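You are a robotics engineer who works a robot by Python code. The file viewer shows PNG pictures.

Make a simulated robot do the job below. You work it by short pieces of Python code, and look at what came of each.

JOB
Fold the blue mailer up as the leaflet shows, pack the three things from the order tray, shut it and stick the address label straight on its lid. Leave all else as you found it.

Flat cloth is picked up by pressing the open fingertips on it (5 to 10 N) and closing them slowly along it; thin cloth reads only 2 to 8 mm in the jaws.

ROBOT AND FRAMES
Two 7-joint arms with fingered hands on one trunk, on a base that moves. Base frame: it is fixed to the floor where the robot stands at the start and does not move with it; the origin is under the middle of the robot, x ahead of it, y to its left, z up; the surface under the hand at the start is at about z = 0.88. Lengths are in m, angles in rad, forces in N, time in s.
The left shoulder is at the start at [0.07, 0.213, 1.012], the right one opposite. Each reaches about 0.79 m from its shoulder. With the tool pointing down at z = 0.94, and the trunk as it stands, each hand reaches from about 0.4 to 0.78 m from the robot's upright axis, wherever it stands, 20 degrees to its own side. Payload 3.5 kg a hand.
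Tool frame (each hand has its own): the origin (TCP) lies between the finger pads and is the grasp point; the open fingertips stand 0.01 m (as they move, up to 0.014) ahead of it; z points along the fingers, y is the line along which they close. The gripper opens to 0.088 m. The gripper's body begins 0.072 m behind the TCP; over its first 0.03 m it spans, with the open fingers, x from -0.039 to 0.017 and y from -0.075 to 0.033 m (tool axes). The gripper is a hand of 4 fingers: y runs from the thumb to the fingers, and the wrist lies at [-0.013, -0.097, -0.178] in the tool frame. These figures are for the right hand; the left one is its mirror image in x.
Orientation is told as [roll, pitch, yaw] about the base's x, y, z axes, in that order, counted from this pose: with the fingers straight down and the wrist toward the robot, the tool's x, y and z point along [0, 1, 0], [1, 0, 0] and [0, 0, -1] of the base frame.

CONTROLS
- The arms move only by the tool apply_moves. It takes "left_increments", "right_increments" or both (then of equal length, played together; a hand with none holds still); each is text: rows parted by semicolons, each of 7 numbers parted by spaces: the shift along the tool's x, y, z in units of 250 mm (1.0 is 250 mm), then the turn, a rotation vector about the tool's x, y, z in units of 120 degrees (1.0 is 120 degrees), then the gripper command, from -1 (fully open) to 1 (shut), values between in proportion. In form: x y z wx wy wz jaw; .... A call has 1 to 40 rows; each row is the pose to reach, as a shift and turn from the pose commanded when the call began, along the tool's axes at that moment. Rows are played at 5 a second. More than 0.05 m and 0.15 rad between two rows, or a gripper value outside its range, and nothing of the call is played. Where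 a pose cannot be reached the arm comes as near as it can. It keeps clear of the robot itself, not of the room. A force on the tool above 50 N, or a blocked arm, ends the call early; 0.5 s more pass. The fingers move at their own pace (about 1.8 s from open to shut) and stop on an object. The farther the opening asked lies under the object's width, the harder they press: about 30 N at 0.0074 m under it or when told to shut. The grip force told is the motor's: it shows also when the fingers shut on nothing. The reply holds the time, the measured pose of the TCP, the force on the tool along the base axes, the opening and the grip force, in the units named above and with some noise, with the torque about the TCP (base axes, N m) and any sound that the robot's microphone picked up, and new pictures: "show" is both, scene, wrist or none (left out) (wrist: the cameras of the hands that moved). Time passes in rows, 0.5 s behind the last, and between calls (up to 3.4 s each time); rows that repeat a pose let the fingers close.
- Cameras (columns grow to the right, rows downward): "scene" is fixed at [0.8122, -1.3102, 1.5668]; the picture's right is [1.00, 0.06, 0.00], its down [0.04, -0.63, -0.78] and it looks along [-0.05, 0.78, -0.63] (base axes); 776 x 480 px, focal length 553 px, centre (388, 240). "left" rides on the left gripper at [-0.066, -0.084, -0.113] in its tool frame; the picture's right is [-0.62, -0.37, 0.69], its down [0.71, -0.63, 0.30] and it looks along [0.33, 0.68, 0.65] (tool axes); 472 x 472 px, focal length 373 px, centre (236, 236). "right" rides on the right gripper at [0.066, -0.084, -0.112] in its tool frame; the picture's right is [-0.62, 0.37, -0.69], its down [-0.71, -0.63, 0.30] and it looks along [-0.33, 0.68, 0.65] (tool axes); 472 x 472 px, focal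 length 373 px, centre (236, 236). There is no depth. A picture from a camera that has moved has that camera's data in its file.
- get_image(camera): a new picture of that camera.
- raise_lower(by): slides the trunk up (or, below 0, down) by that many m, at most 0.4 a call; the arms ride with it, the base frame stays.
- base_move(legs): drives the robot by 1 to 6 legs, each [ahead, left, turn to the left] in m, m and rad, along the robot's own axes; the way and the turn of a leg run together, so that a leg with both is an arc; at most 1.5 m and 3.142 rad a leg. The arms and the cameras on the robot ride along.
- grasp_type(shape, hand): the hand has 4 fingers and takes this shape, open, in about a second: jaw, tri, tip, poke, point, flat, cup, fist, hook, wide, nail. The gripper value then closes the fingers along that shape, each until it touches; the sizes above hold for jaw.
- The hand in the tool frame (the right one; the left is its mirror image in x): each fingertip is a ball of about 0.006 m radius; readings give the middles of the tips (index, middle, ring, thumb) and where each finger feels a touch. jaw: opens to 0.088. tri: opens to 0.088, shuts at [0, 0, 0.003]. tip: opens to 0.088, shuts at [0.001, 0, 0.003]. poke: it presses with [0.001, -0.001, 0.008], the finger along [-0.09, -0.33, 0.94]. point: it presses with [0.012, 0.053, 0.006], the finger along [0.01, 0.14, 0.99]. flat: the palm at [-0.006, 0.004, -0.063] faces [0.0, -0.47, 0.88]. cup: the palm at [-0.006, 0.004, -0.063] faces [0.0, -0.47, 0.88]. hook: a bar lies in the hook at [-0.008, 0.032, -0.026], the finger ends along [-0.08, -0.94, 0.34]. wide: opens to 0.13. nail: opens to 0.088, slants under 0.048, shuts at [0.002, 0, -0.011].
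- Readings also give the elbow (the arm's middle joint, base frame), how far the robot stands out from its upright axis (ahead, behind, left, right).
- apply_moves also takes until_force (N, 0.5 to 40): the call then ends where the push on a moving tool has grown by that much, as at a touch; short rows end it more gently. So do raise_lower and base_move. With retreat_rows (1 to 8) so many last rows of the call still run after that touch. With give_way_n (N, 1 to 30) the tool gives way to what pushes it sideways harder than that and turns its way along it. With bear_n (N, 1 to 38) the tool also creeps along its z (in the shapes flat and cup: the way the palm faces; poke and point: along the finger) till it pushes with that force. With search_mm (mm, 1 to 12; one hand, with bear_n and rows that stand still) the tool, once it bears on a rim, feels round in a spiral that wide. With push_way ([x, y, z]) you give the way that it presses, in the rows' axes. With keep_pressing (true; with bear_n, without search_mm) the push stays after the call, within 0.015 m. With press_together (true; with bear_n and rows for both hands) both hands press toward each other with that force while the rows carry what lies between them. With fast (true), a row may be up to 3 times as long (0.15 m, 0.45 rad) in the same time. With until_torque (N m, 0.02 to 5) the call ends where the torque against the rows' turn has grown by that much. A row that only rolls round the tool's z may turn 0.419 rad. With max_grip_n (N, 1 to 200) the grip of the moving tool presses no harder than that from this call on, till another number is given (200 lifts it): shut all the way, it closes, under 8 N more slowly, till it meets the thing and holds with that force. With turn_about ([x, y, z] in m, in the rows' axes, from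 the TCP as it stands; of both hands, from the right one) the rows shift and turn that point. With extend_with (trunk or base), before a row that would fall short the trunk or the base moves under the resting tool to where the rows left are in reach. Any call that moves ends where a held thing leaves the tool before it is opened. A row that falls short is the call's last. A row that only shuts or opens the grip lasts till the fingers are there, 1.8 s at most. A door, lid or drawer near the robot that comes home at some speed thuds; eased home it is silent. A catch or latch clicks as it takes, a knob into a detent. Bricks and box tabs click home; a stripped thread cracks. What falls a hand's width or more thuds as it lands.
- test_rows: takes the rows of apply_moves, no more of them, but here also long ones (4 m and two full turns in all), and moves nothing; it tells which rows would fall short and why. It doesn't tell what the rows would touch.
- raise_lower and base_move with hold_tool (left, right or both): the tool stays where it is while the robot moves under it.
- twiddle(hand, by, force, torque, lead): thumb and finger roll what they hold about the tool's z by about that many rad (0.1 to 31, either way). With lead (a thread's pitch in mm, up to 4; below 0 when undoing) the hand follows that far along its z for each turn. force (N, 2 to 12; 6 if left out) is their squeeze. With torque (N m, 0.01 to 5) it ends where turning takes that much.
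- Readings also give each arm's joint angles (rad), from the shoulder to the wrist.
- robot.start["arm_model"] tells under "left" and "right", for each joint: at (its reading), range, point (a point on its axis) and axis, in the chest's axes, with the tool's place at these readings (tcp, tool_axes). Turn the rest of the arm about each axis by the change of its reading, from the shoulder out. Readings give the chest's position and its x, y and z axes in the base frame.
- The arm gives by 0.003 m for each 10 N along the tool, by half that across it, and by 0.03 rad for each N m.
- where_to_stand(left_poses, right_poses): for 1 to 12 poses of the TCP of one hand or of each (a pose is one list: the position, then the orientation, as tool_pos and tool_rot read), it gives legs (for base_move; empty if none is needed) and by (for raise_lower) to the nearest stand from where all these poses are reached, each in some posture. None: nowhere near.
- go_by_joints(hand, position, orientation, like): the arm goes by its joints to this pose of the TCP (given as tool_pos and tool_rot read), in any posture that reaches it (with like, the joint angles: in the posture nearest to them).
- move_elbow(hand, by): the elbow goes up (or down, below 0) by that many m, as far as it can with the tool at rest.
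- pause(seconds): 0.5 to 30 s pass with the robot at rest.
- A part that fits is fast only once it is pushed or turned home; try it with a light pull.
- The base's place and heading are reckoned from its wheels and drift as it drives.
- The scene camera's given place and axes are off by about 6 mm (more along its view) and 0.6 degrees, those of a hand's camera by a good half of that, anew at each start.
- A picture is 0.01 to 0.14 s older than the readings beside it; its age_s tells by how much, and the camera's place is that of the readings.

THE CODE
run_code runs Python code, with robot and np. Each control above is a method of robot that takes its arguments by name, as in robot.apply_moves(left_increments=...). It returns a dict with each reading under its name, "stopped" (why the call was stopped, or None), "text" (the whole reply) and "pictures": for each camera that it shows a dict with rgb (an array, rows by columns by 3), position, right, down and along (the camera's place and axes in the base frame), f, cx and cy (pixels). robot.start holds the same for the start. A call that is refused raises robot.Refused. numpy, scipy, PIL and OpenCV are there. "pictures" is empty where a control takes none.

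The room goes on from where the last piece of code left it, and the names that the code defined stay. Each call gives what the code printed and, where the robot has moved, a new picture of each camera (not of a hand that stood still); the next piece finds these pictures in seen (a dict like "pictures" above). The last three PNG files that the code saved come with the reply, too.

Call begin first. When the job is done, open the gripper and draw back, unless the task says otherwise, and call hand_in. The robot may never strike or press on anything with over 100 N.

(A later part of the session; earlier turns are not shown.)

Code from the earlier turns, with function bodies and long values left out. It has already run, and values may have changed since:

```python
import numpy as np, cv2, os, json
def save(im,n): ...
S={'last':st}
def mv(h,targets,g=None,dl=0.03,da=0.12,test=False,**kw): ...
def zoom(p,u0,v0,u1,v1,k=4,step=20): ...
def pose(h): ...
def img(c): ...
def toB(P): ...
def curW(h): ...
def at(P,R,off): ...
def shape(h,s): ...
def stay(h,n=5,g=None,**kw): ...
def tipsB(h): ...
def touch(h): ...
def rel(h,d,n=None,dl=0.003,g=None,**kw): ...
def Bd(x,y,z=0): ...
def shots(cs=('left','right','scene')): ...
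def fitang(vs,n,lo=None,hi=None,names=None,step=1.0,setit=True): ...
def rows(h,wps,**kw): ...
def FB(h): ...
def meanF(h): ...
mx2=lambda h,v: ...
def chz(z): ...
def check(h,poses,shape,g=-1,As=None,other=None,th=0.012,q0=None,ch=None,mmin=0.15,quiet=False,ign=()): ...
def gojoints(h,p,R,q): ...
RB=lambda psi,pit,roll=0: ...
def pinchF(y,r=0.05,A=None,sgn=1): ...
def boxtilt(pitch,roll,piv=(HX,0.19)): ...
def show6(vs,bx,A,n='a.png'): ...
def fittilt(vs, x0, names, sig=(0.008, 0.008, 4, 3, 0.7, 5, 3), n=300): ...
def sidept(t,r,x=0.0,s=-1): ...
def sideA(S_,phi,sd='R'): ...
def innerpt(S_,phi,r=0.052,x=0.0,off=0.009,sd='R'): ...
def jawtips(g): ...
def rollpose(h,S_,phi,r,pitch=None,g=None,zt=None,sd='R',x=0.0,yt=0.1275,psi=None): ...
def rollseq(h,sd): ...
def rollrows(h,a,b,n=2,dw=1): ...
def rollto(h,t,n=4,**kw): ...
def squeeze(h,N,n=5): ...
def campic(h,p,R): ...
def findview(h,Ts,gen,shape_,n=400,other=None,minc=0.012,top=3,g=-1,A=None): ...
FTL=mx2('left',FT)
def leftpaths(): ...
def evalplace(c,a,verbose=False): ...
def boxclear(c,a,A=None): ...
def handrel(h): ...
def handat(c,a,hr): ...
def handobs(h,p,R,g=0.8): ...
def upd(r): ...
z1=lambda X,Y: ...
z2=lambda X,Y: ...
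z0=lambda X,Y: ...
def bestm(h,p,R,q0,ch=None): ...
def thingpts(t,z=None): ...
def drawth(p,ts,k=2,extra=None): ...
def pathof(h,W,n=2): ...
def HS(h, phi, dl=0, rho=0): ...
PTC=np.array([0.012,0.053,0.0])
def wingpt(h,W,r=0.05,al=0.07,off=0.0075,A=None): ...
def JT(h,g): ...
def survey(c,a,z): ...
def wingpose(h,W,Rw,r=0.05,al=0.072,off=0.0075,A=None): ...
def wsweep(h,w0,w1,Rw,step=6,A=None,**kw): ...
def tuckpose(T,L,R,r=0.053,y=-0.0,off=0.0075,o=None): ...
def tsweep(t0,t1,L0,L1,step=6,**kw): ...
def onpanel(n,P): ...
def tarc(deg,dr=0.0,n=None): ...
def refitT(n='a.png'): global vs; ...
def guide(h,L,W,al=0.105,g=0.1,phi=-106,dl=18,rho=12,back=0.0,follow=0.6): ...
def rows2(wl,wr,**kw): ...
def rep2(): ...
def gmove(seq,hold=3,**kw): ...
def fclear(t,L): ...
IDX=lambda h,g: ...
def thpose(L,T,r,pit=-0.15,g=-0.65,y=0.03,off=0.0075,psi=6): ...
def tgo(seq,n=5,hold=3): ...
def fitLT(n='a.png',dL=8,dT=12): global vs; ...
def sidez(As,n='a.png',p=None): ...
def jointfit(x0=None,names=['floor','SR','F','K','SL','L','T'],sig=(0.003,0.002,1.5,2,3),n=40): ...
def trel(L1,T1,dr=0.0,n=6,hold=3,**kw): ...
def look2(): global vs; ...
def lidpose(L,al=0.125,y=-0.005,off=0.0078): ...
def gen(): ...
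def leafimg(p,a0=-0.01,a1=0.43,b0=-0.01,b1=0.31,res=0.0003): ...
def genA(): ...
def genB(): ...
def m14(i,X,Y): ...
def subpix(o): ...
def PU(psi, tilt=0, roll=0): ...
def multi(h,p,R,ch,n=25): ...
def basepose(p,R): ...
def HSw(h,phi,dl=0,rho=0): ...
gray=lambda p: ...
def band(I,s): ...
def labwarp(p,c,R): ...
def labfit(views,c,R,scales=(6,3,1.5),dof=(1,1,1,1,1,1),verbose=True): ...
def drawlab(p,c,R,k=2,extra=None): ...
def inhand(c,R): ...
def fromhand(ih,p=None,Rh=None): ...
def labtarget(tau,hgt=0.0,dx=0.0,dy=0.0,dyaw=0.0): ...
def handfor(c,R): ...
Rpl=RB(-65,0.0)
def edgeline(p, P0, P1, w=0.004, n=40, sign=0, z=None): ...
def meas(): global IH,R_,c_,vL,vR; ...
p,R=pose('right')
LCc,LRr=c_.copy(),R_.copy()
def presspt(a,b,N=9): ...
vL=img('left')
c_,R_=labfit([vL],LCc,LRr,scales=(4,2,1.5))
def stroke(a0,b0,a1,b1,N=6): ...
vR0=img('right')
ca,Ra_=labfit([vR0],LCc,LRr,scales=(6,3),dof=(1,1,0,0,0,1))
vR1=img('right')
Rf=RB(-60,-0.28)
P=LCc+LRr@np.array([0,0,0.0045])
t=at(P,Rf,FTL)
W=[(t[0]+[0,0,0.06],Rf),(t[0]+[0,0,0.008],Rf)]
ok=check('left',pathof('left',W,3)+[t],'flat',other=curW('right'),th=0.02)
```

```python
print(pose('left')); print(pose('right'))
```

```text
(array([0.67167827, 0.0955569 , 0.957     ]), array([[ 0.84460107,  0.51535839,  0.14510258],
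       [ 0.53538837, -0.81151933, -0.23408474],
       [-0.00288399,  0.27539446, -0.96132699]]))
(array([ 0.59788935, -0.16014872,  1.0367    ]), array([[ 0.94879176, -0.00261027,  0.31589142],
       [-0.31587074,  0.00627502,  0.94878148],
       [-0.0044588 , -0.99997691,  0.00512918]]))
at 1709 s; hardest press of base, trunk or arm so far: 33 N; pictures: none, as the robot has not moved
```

```python
pl,Rl=pose('left'); pr,Rr=pose('right')
WL=[(pl+np.array([0,0,0.08]),Rl),(np.array([0.60,0.28,1.12]),RB(-45,-0.28))]
print(check('left',pathof('left',WL,4),'flat',-1))
WR=[(pr+np.array([0,0,0.06]),Rr),(np.array([0.58,-0.26,1.14]),Rr)]
print(check('right',pathof('right',WR,4),'tri',0.72))
print(S['last']['text'])
```

```text
0 ok   [2.0, 0.4, 0.3, 1.8, -0.5, 0.0, -1.3] m0.74 arm/tray 192 
1 ok   [2.1, 0.4, 0.3, 1.8, -0.4, 0.0, -1.2] m0.71 arm/tray 212 
2 ok   [2.1, 0.4, 0.3, 1.8, -0.4, -0.0, -1.2] m0.68 arm/tray 232 
3 ok   [2.2, 0.5, 0.4, 1.9, -0.3, -0.0, -1.2] m0.66 arm/tray 251 
4 ok   [2.3, 0.6, 0.3, 2.0, -0.2, -0.0, -1.3] m0.53 arm/tray 271 
5 ok   [2.5, 0.8, 0.2, 2.1, -0.1, -0.1, -1.3] m0.43 arm/tray 292 
6 ok   [2.7, 1.0, 0.1, 2.1, 0.0, -0.1, -1.4] m0.28 arm/tray 312 
7 BAD  [2.8, 0.6, -0.4, 2.2, -0.5, -0.2, -1.2] m0.14 arm/tray 333 
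False
0 ok   [2.0, 1.3, 0.7, 2.0, 0.3, -0.4, 1.2] m0.48 arm/disp 161 
1 ok   [2.0, 1.3, 0.8, 2.1, 0.4, -0.4, 1.2] m0.46 arm/disp 176 
2 ok   [2.0, 1.3, 0.9, 2.1, 0.5, -0.4, 1.2] m0.44 arm/disp 190 
3 ok   [2.0, 1.4, 1.0, 2.1, 0.5, -0.4, 1.2] m0.43 arm/disp 205 
4 ok   [2.0, 1.4, 1.0, 2.1, 0.6, -0.5, 1.2] m0.46 arm/disp 222 
5 ok   [2.0, 1.5, 1.1, 2.0, 0.7, -0.6, 1.1] m0.49 arm/disp 241 
6 ok   [2.0, 1.5, 1.2, 2.0, 0.8, -0.6, 1.0] m0.54 arm/disp 261 
7 ok   [2.0, 1.6, 1.2, 1.9, 1.0, -0.7, 1.0] m0.51 arm/disp 282 
True
clock: 1708.8
left_tool_pos: [0.6541, -0.1801, 0.957]
left_tool_rot: [-0.003, -0.279, -1.415]
left_contact_force: [-0.8, 0.3, 0.8]
left_moment: [0.01, 0.01, 0.03]
left_finger_gap: 0.0001
left_gripper_force: 0.0
left_shape: flat
left_fingertips: [[-0.0096, 0.082, -0.0199], [0.0091, 0.0889, -0.0166], [0.0287, 0.0812, -0.0199], [-0.0338, 0.0477, -0.04]]
left_joint angles: [1.95, 0.365, 0.269, 1.735, -0.501, 0.065, -1.267]
left_elbow: [0.5772, 0.1101, 1.3406]
right_tool_pos: [0.4845, -0.3852, 1.0367]
right_tool_rot: [-2.426, 1.564, 1.555]
right_contact_force: [-0.5, 0.2, 0.6]
right_moment: [0.03, 0.01, 0.04]
right_finger_gap: 0.0115
right_gripper_force: 0.0
right_shape: tri
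right_fingertips: [[0.0074, 0.012, 0.0041], [-0.0081, 0.0133, 0.0032], [-0.0209, -0.0057, -0.048], [0.0003, -0.0121, 0.0037]]
right_joint angles: [2.023, 1.267, 0.663, 2.028, 0.267, -0.389, 1.141]
right_elbow: [0.11, -0.5598, 1.2912]
left joints allow a turn about the tool's z of: [2.967, -4.712]
trunk travel left (down, up): [-0.829, 0.011]
robot x, y, heading: [0.1461, -0.042, -0.409]
stands out: [0.598, 0.265, 0.377, 0.564]
chest position: [0.1454, -0.0435, 1.2634]
chest axes: [[0.9185, -0.3954, -0.0031], [0.3954, 0.9185, 0.0008], [0.0025, -0.002, 1.0]]
hardest press of base, trunk or arm so far: 33 N
stops so far: 1
at 1709 s; hardest press of base, trunk or arm so far: 33 N; pictures: none, as the robot has not moved
```

```python
WL=[(pl+np.array([0,0,0.08]),Rl),(np.array([0.66,0.24,1.11]),RB(-50,-0.28))]
okL=check('left',pathof('left',WL,4),'flat',-1)
print(okL)
if okL:
    r=mv('left',WL,dl=0.02); print(r['stopped'],pose('left')[0])
r=mv('right',WR,dl=0.02); print(r['stopped'],pose('right')[0])
r=shape('right','jaw'); print(r['stopped'],r['right_finger_gap'])
if okL:
    r=shape('left','jaw'); print(r['stopped'],r['left_finger_gap'])
print(r['text'])
```

```text
0 ok   [2.0, 0.4, 0.3, 1.8, -0.5, 0.0, -1.3] m0.74 arm/tray 192 
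1 ok   [2.1, 0.4, 0.3, 1.8, -0.4, 0.0, -1.2] m0.71 arm/tray 212 
2 ok   [2.1, 0.4, 0.3, 1.8, -0.4, -0.0, -1.2] m0.68 arm/tray 232 
3 ok   [2.2, 0.5, 0.4, 1.9, -0.3, -0.0, -1.2] m0.66 arm/tray 251 
4 ok   [2.3, 0.6, 0.3, 1.9, -0.3, -0.1, -1.2] m0.60 arm/tray 268 
5 ok   [2.3, 0.7, 0.3, 1.9, -0.2, -0.1, -1.3] m0.57 arm/tray 287 
6 ok   [2.4, 0.8, 0.3, 2.0, -0.1, -0.2, -1.3] m0.52 arm/tray 305 
7 ok   [2.5, 1.0, 0.3, 2.0, 0.1, -0.2, -1.4] m0.43 arm/tray 323 
True
None [0.66261762 0.23958191 1.1082    ]
None [ 0.58052418 -0.25917812  1.1405    ]
None 0.0824
None 0.0817
clock: 1716.2
left_tool_pos: [0.703, -0.044, 1.1084]
left_tool_rot: [-0.001, -0.278, -1.251]
left_contact_force: [-0.6, 0.6, -0.6]
left_moment: [-0.02, -0.01, 0.03]
left_finger_gap: 0.0817
left_gripper_force: 0.0
left_shape: jaw
left_fingertips: [[-0.0053, 0.0497, 0.0019], [0.0089, 0.0524, 0.0029], [0.0247, 0.055, -0.0026], [-0.0076, -0.045, 0.0025]]
left_joint angles: [2.581, 0.654, -0.04, 1.946, -0.387, -0.23, -1.194]
left_elbow: [0.5019, 0.235, 1.4485]
right_tool_pos: [0.4295, -0.4689, 1.1406]
right_tool_rot: [-2.414, 1.566, 1.566]
right_contact_force: [-0.3, -0.3, -0.6]
right_moment: [-0.03, 0.03, -0.03]
right_finger_gap: 0.0818
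right_gripper_force: 0.0
right_shape: jaw
right_fingertips: [[0.005, 0.047, 0.0034], [-0.0094, 0.0496, 0.0031], [-0.023, 0.0502, 0.001], [0.0002, -0.05, 0.0011]]
right_joint angles: [2.478, 1.574, 0.777, 1.922, 0.962, -0.705, 0.958]
right_elbow: [0.0322, -0.546, 1.2665]
trunk travel left (down, up): [-0.829, 0.011]
robot x, y, heading: [0.1461, -0.042, -0.409]
stands out: [0.577, 0.265, 0.463, 0.568]
chest position: [0.1455, -0.0422, 1.2653]
chest axes: [[0.9185, -0.3954, -0.0024], [0.3954, 0.9185, 0.0006], [0.002, -0.0015, 1.0]]
hardest press of base, trunk or arm so far: 33 N
stops so far: 1
at 1717 s; hardest press of base, trunk or arm so far: 33 N; pictures: scene, right, left
```

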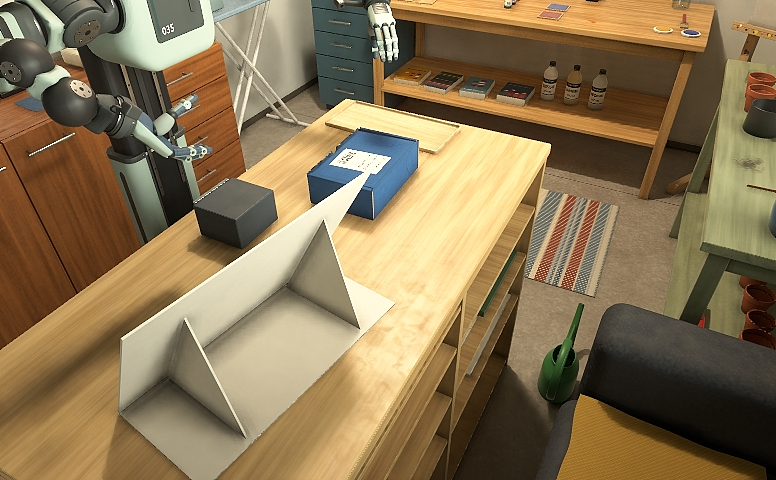

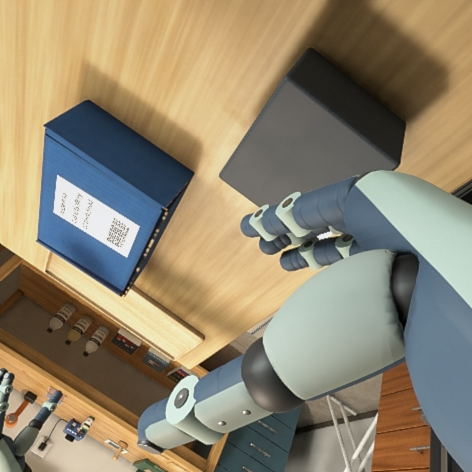

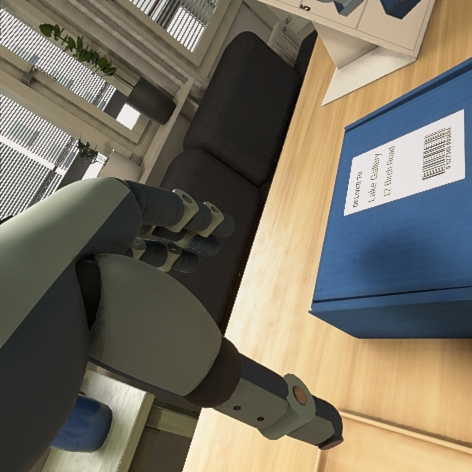

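```python
upd(robot.pause(seconds=10))
from PIL import Image
ims={c:robot.get_image(camera=c) for c in ('scene','right','left')}
def getrgb(r,c):
    return np.array(r['pictures'][c]['rgb'],np.uint8)
a=Image.fromarray(getrgb(ims['scene'],'scene')).crop((180,85,480,265)).resize((1200,720),Image.LANCZOS); a.save('fin_scene.png')
b=Image.fromarray(getrgb(ims['right'],'right')).crop((15,80,235,320)).rotate(-110,expand=True,resample=Image.BICUBIC); b=b.resize((b.width*3,b.height*3),Image.LANCZOS); b.save('fin_right.png')
c_=Image.fromarray(getrgb(ims['left'],'left')).crop((280,40,472,360)).rotate(-90,expand=True); c_=c_.resize((c_.width*3,c_.height*3),Image.LANCZOS); c_.save('fin_left.png')
try:
    vs=shots()
    print(fitang(vs,'L',82,96,names=['L']))
except Exception as e:
    print('fit',e)
```

```text
L=91.0 (258/234); 91.0
at 1734 s; hardest press of base, trunk or arm so far: 33 N; pictures: scene, fin_scene.png, fin_right.png, fin_left.png
```

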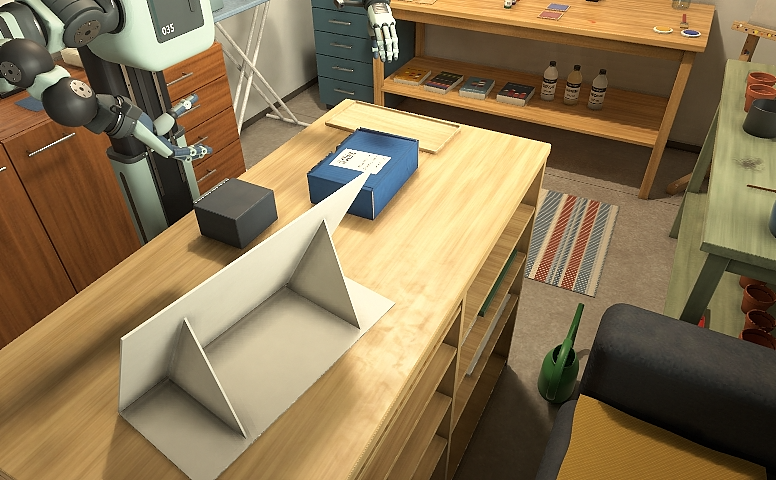

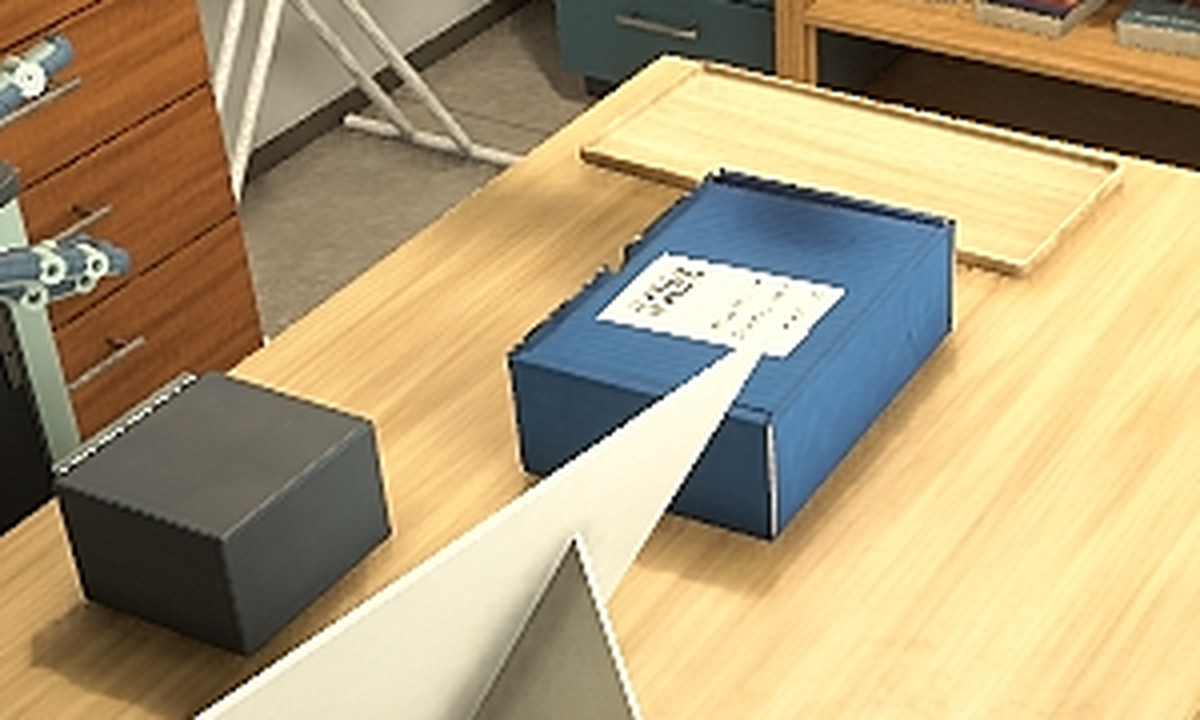

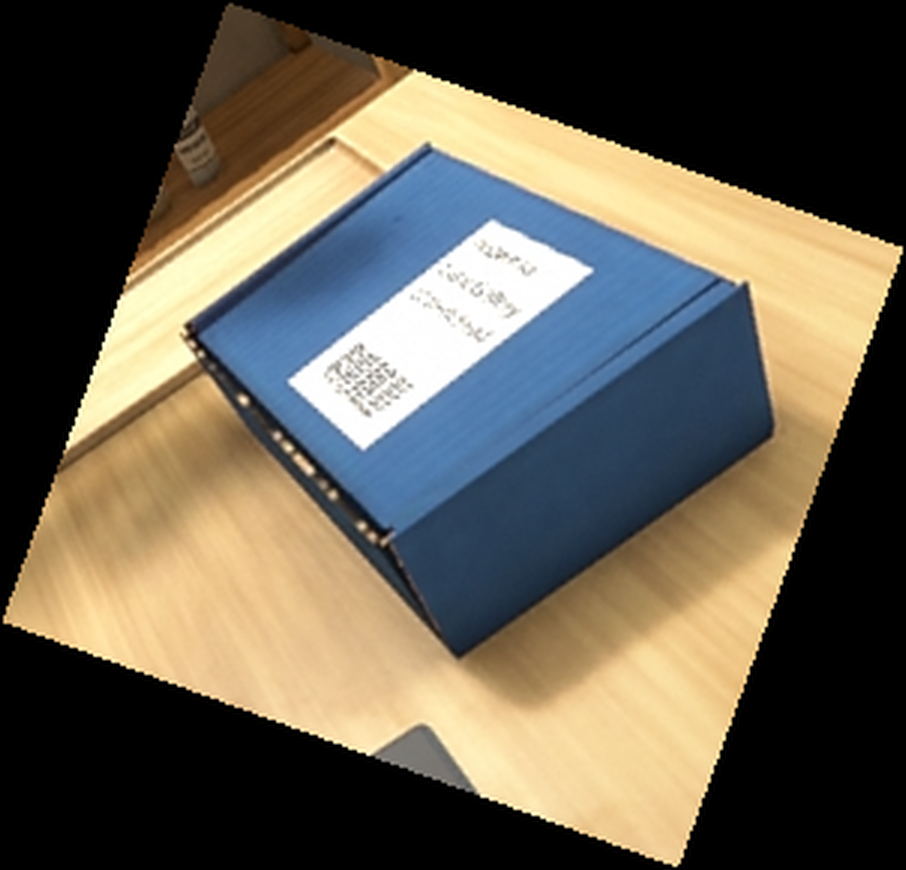

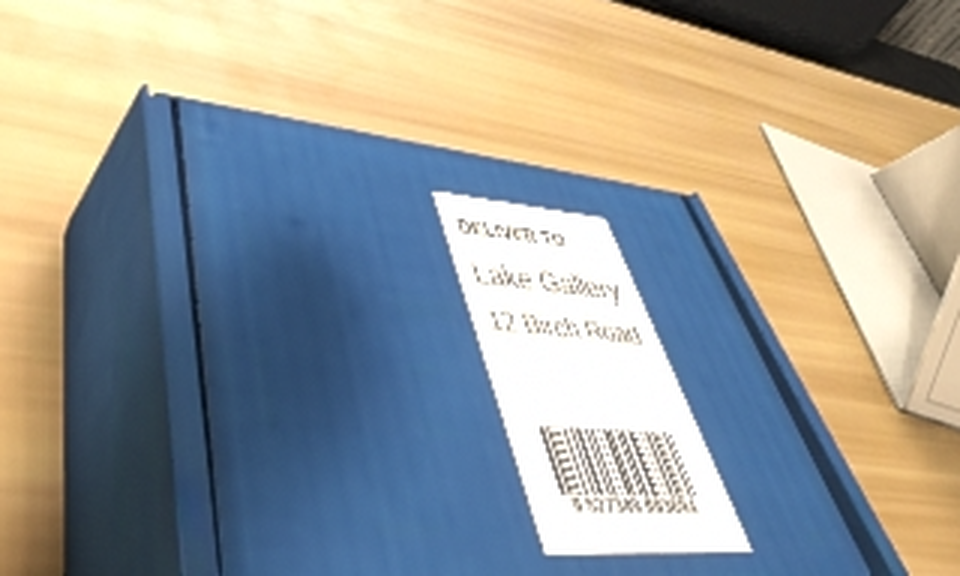

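Request:
hand_in()

```text
Handed in.
```

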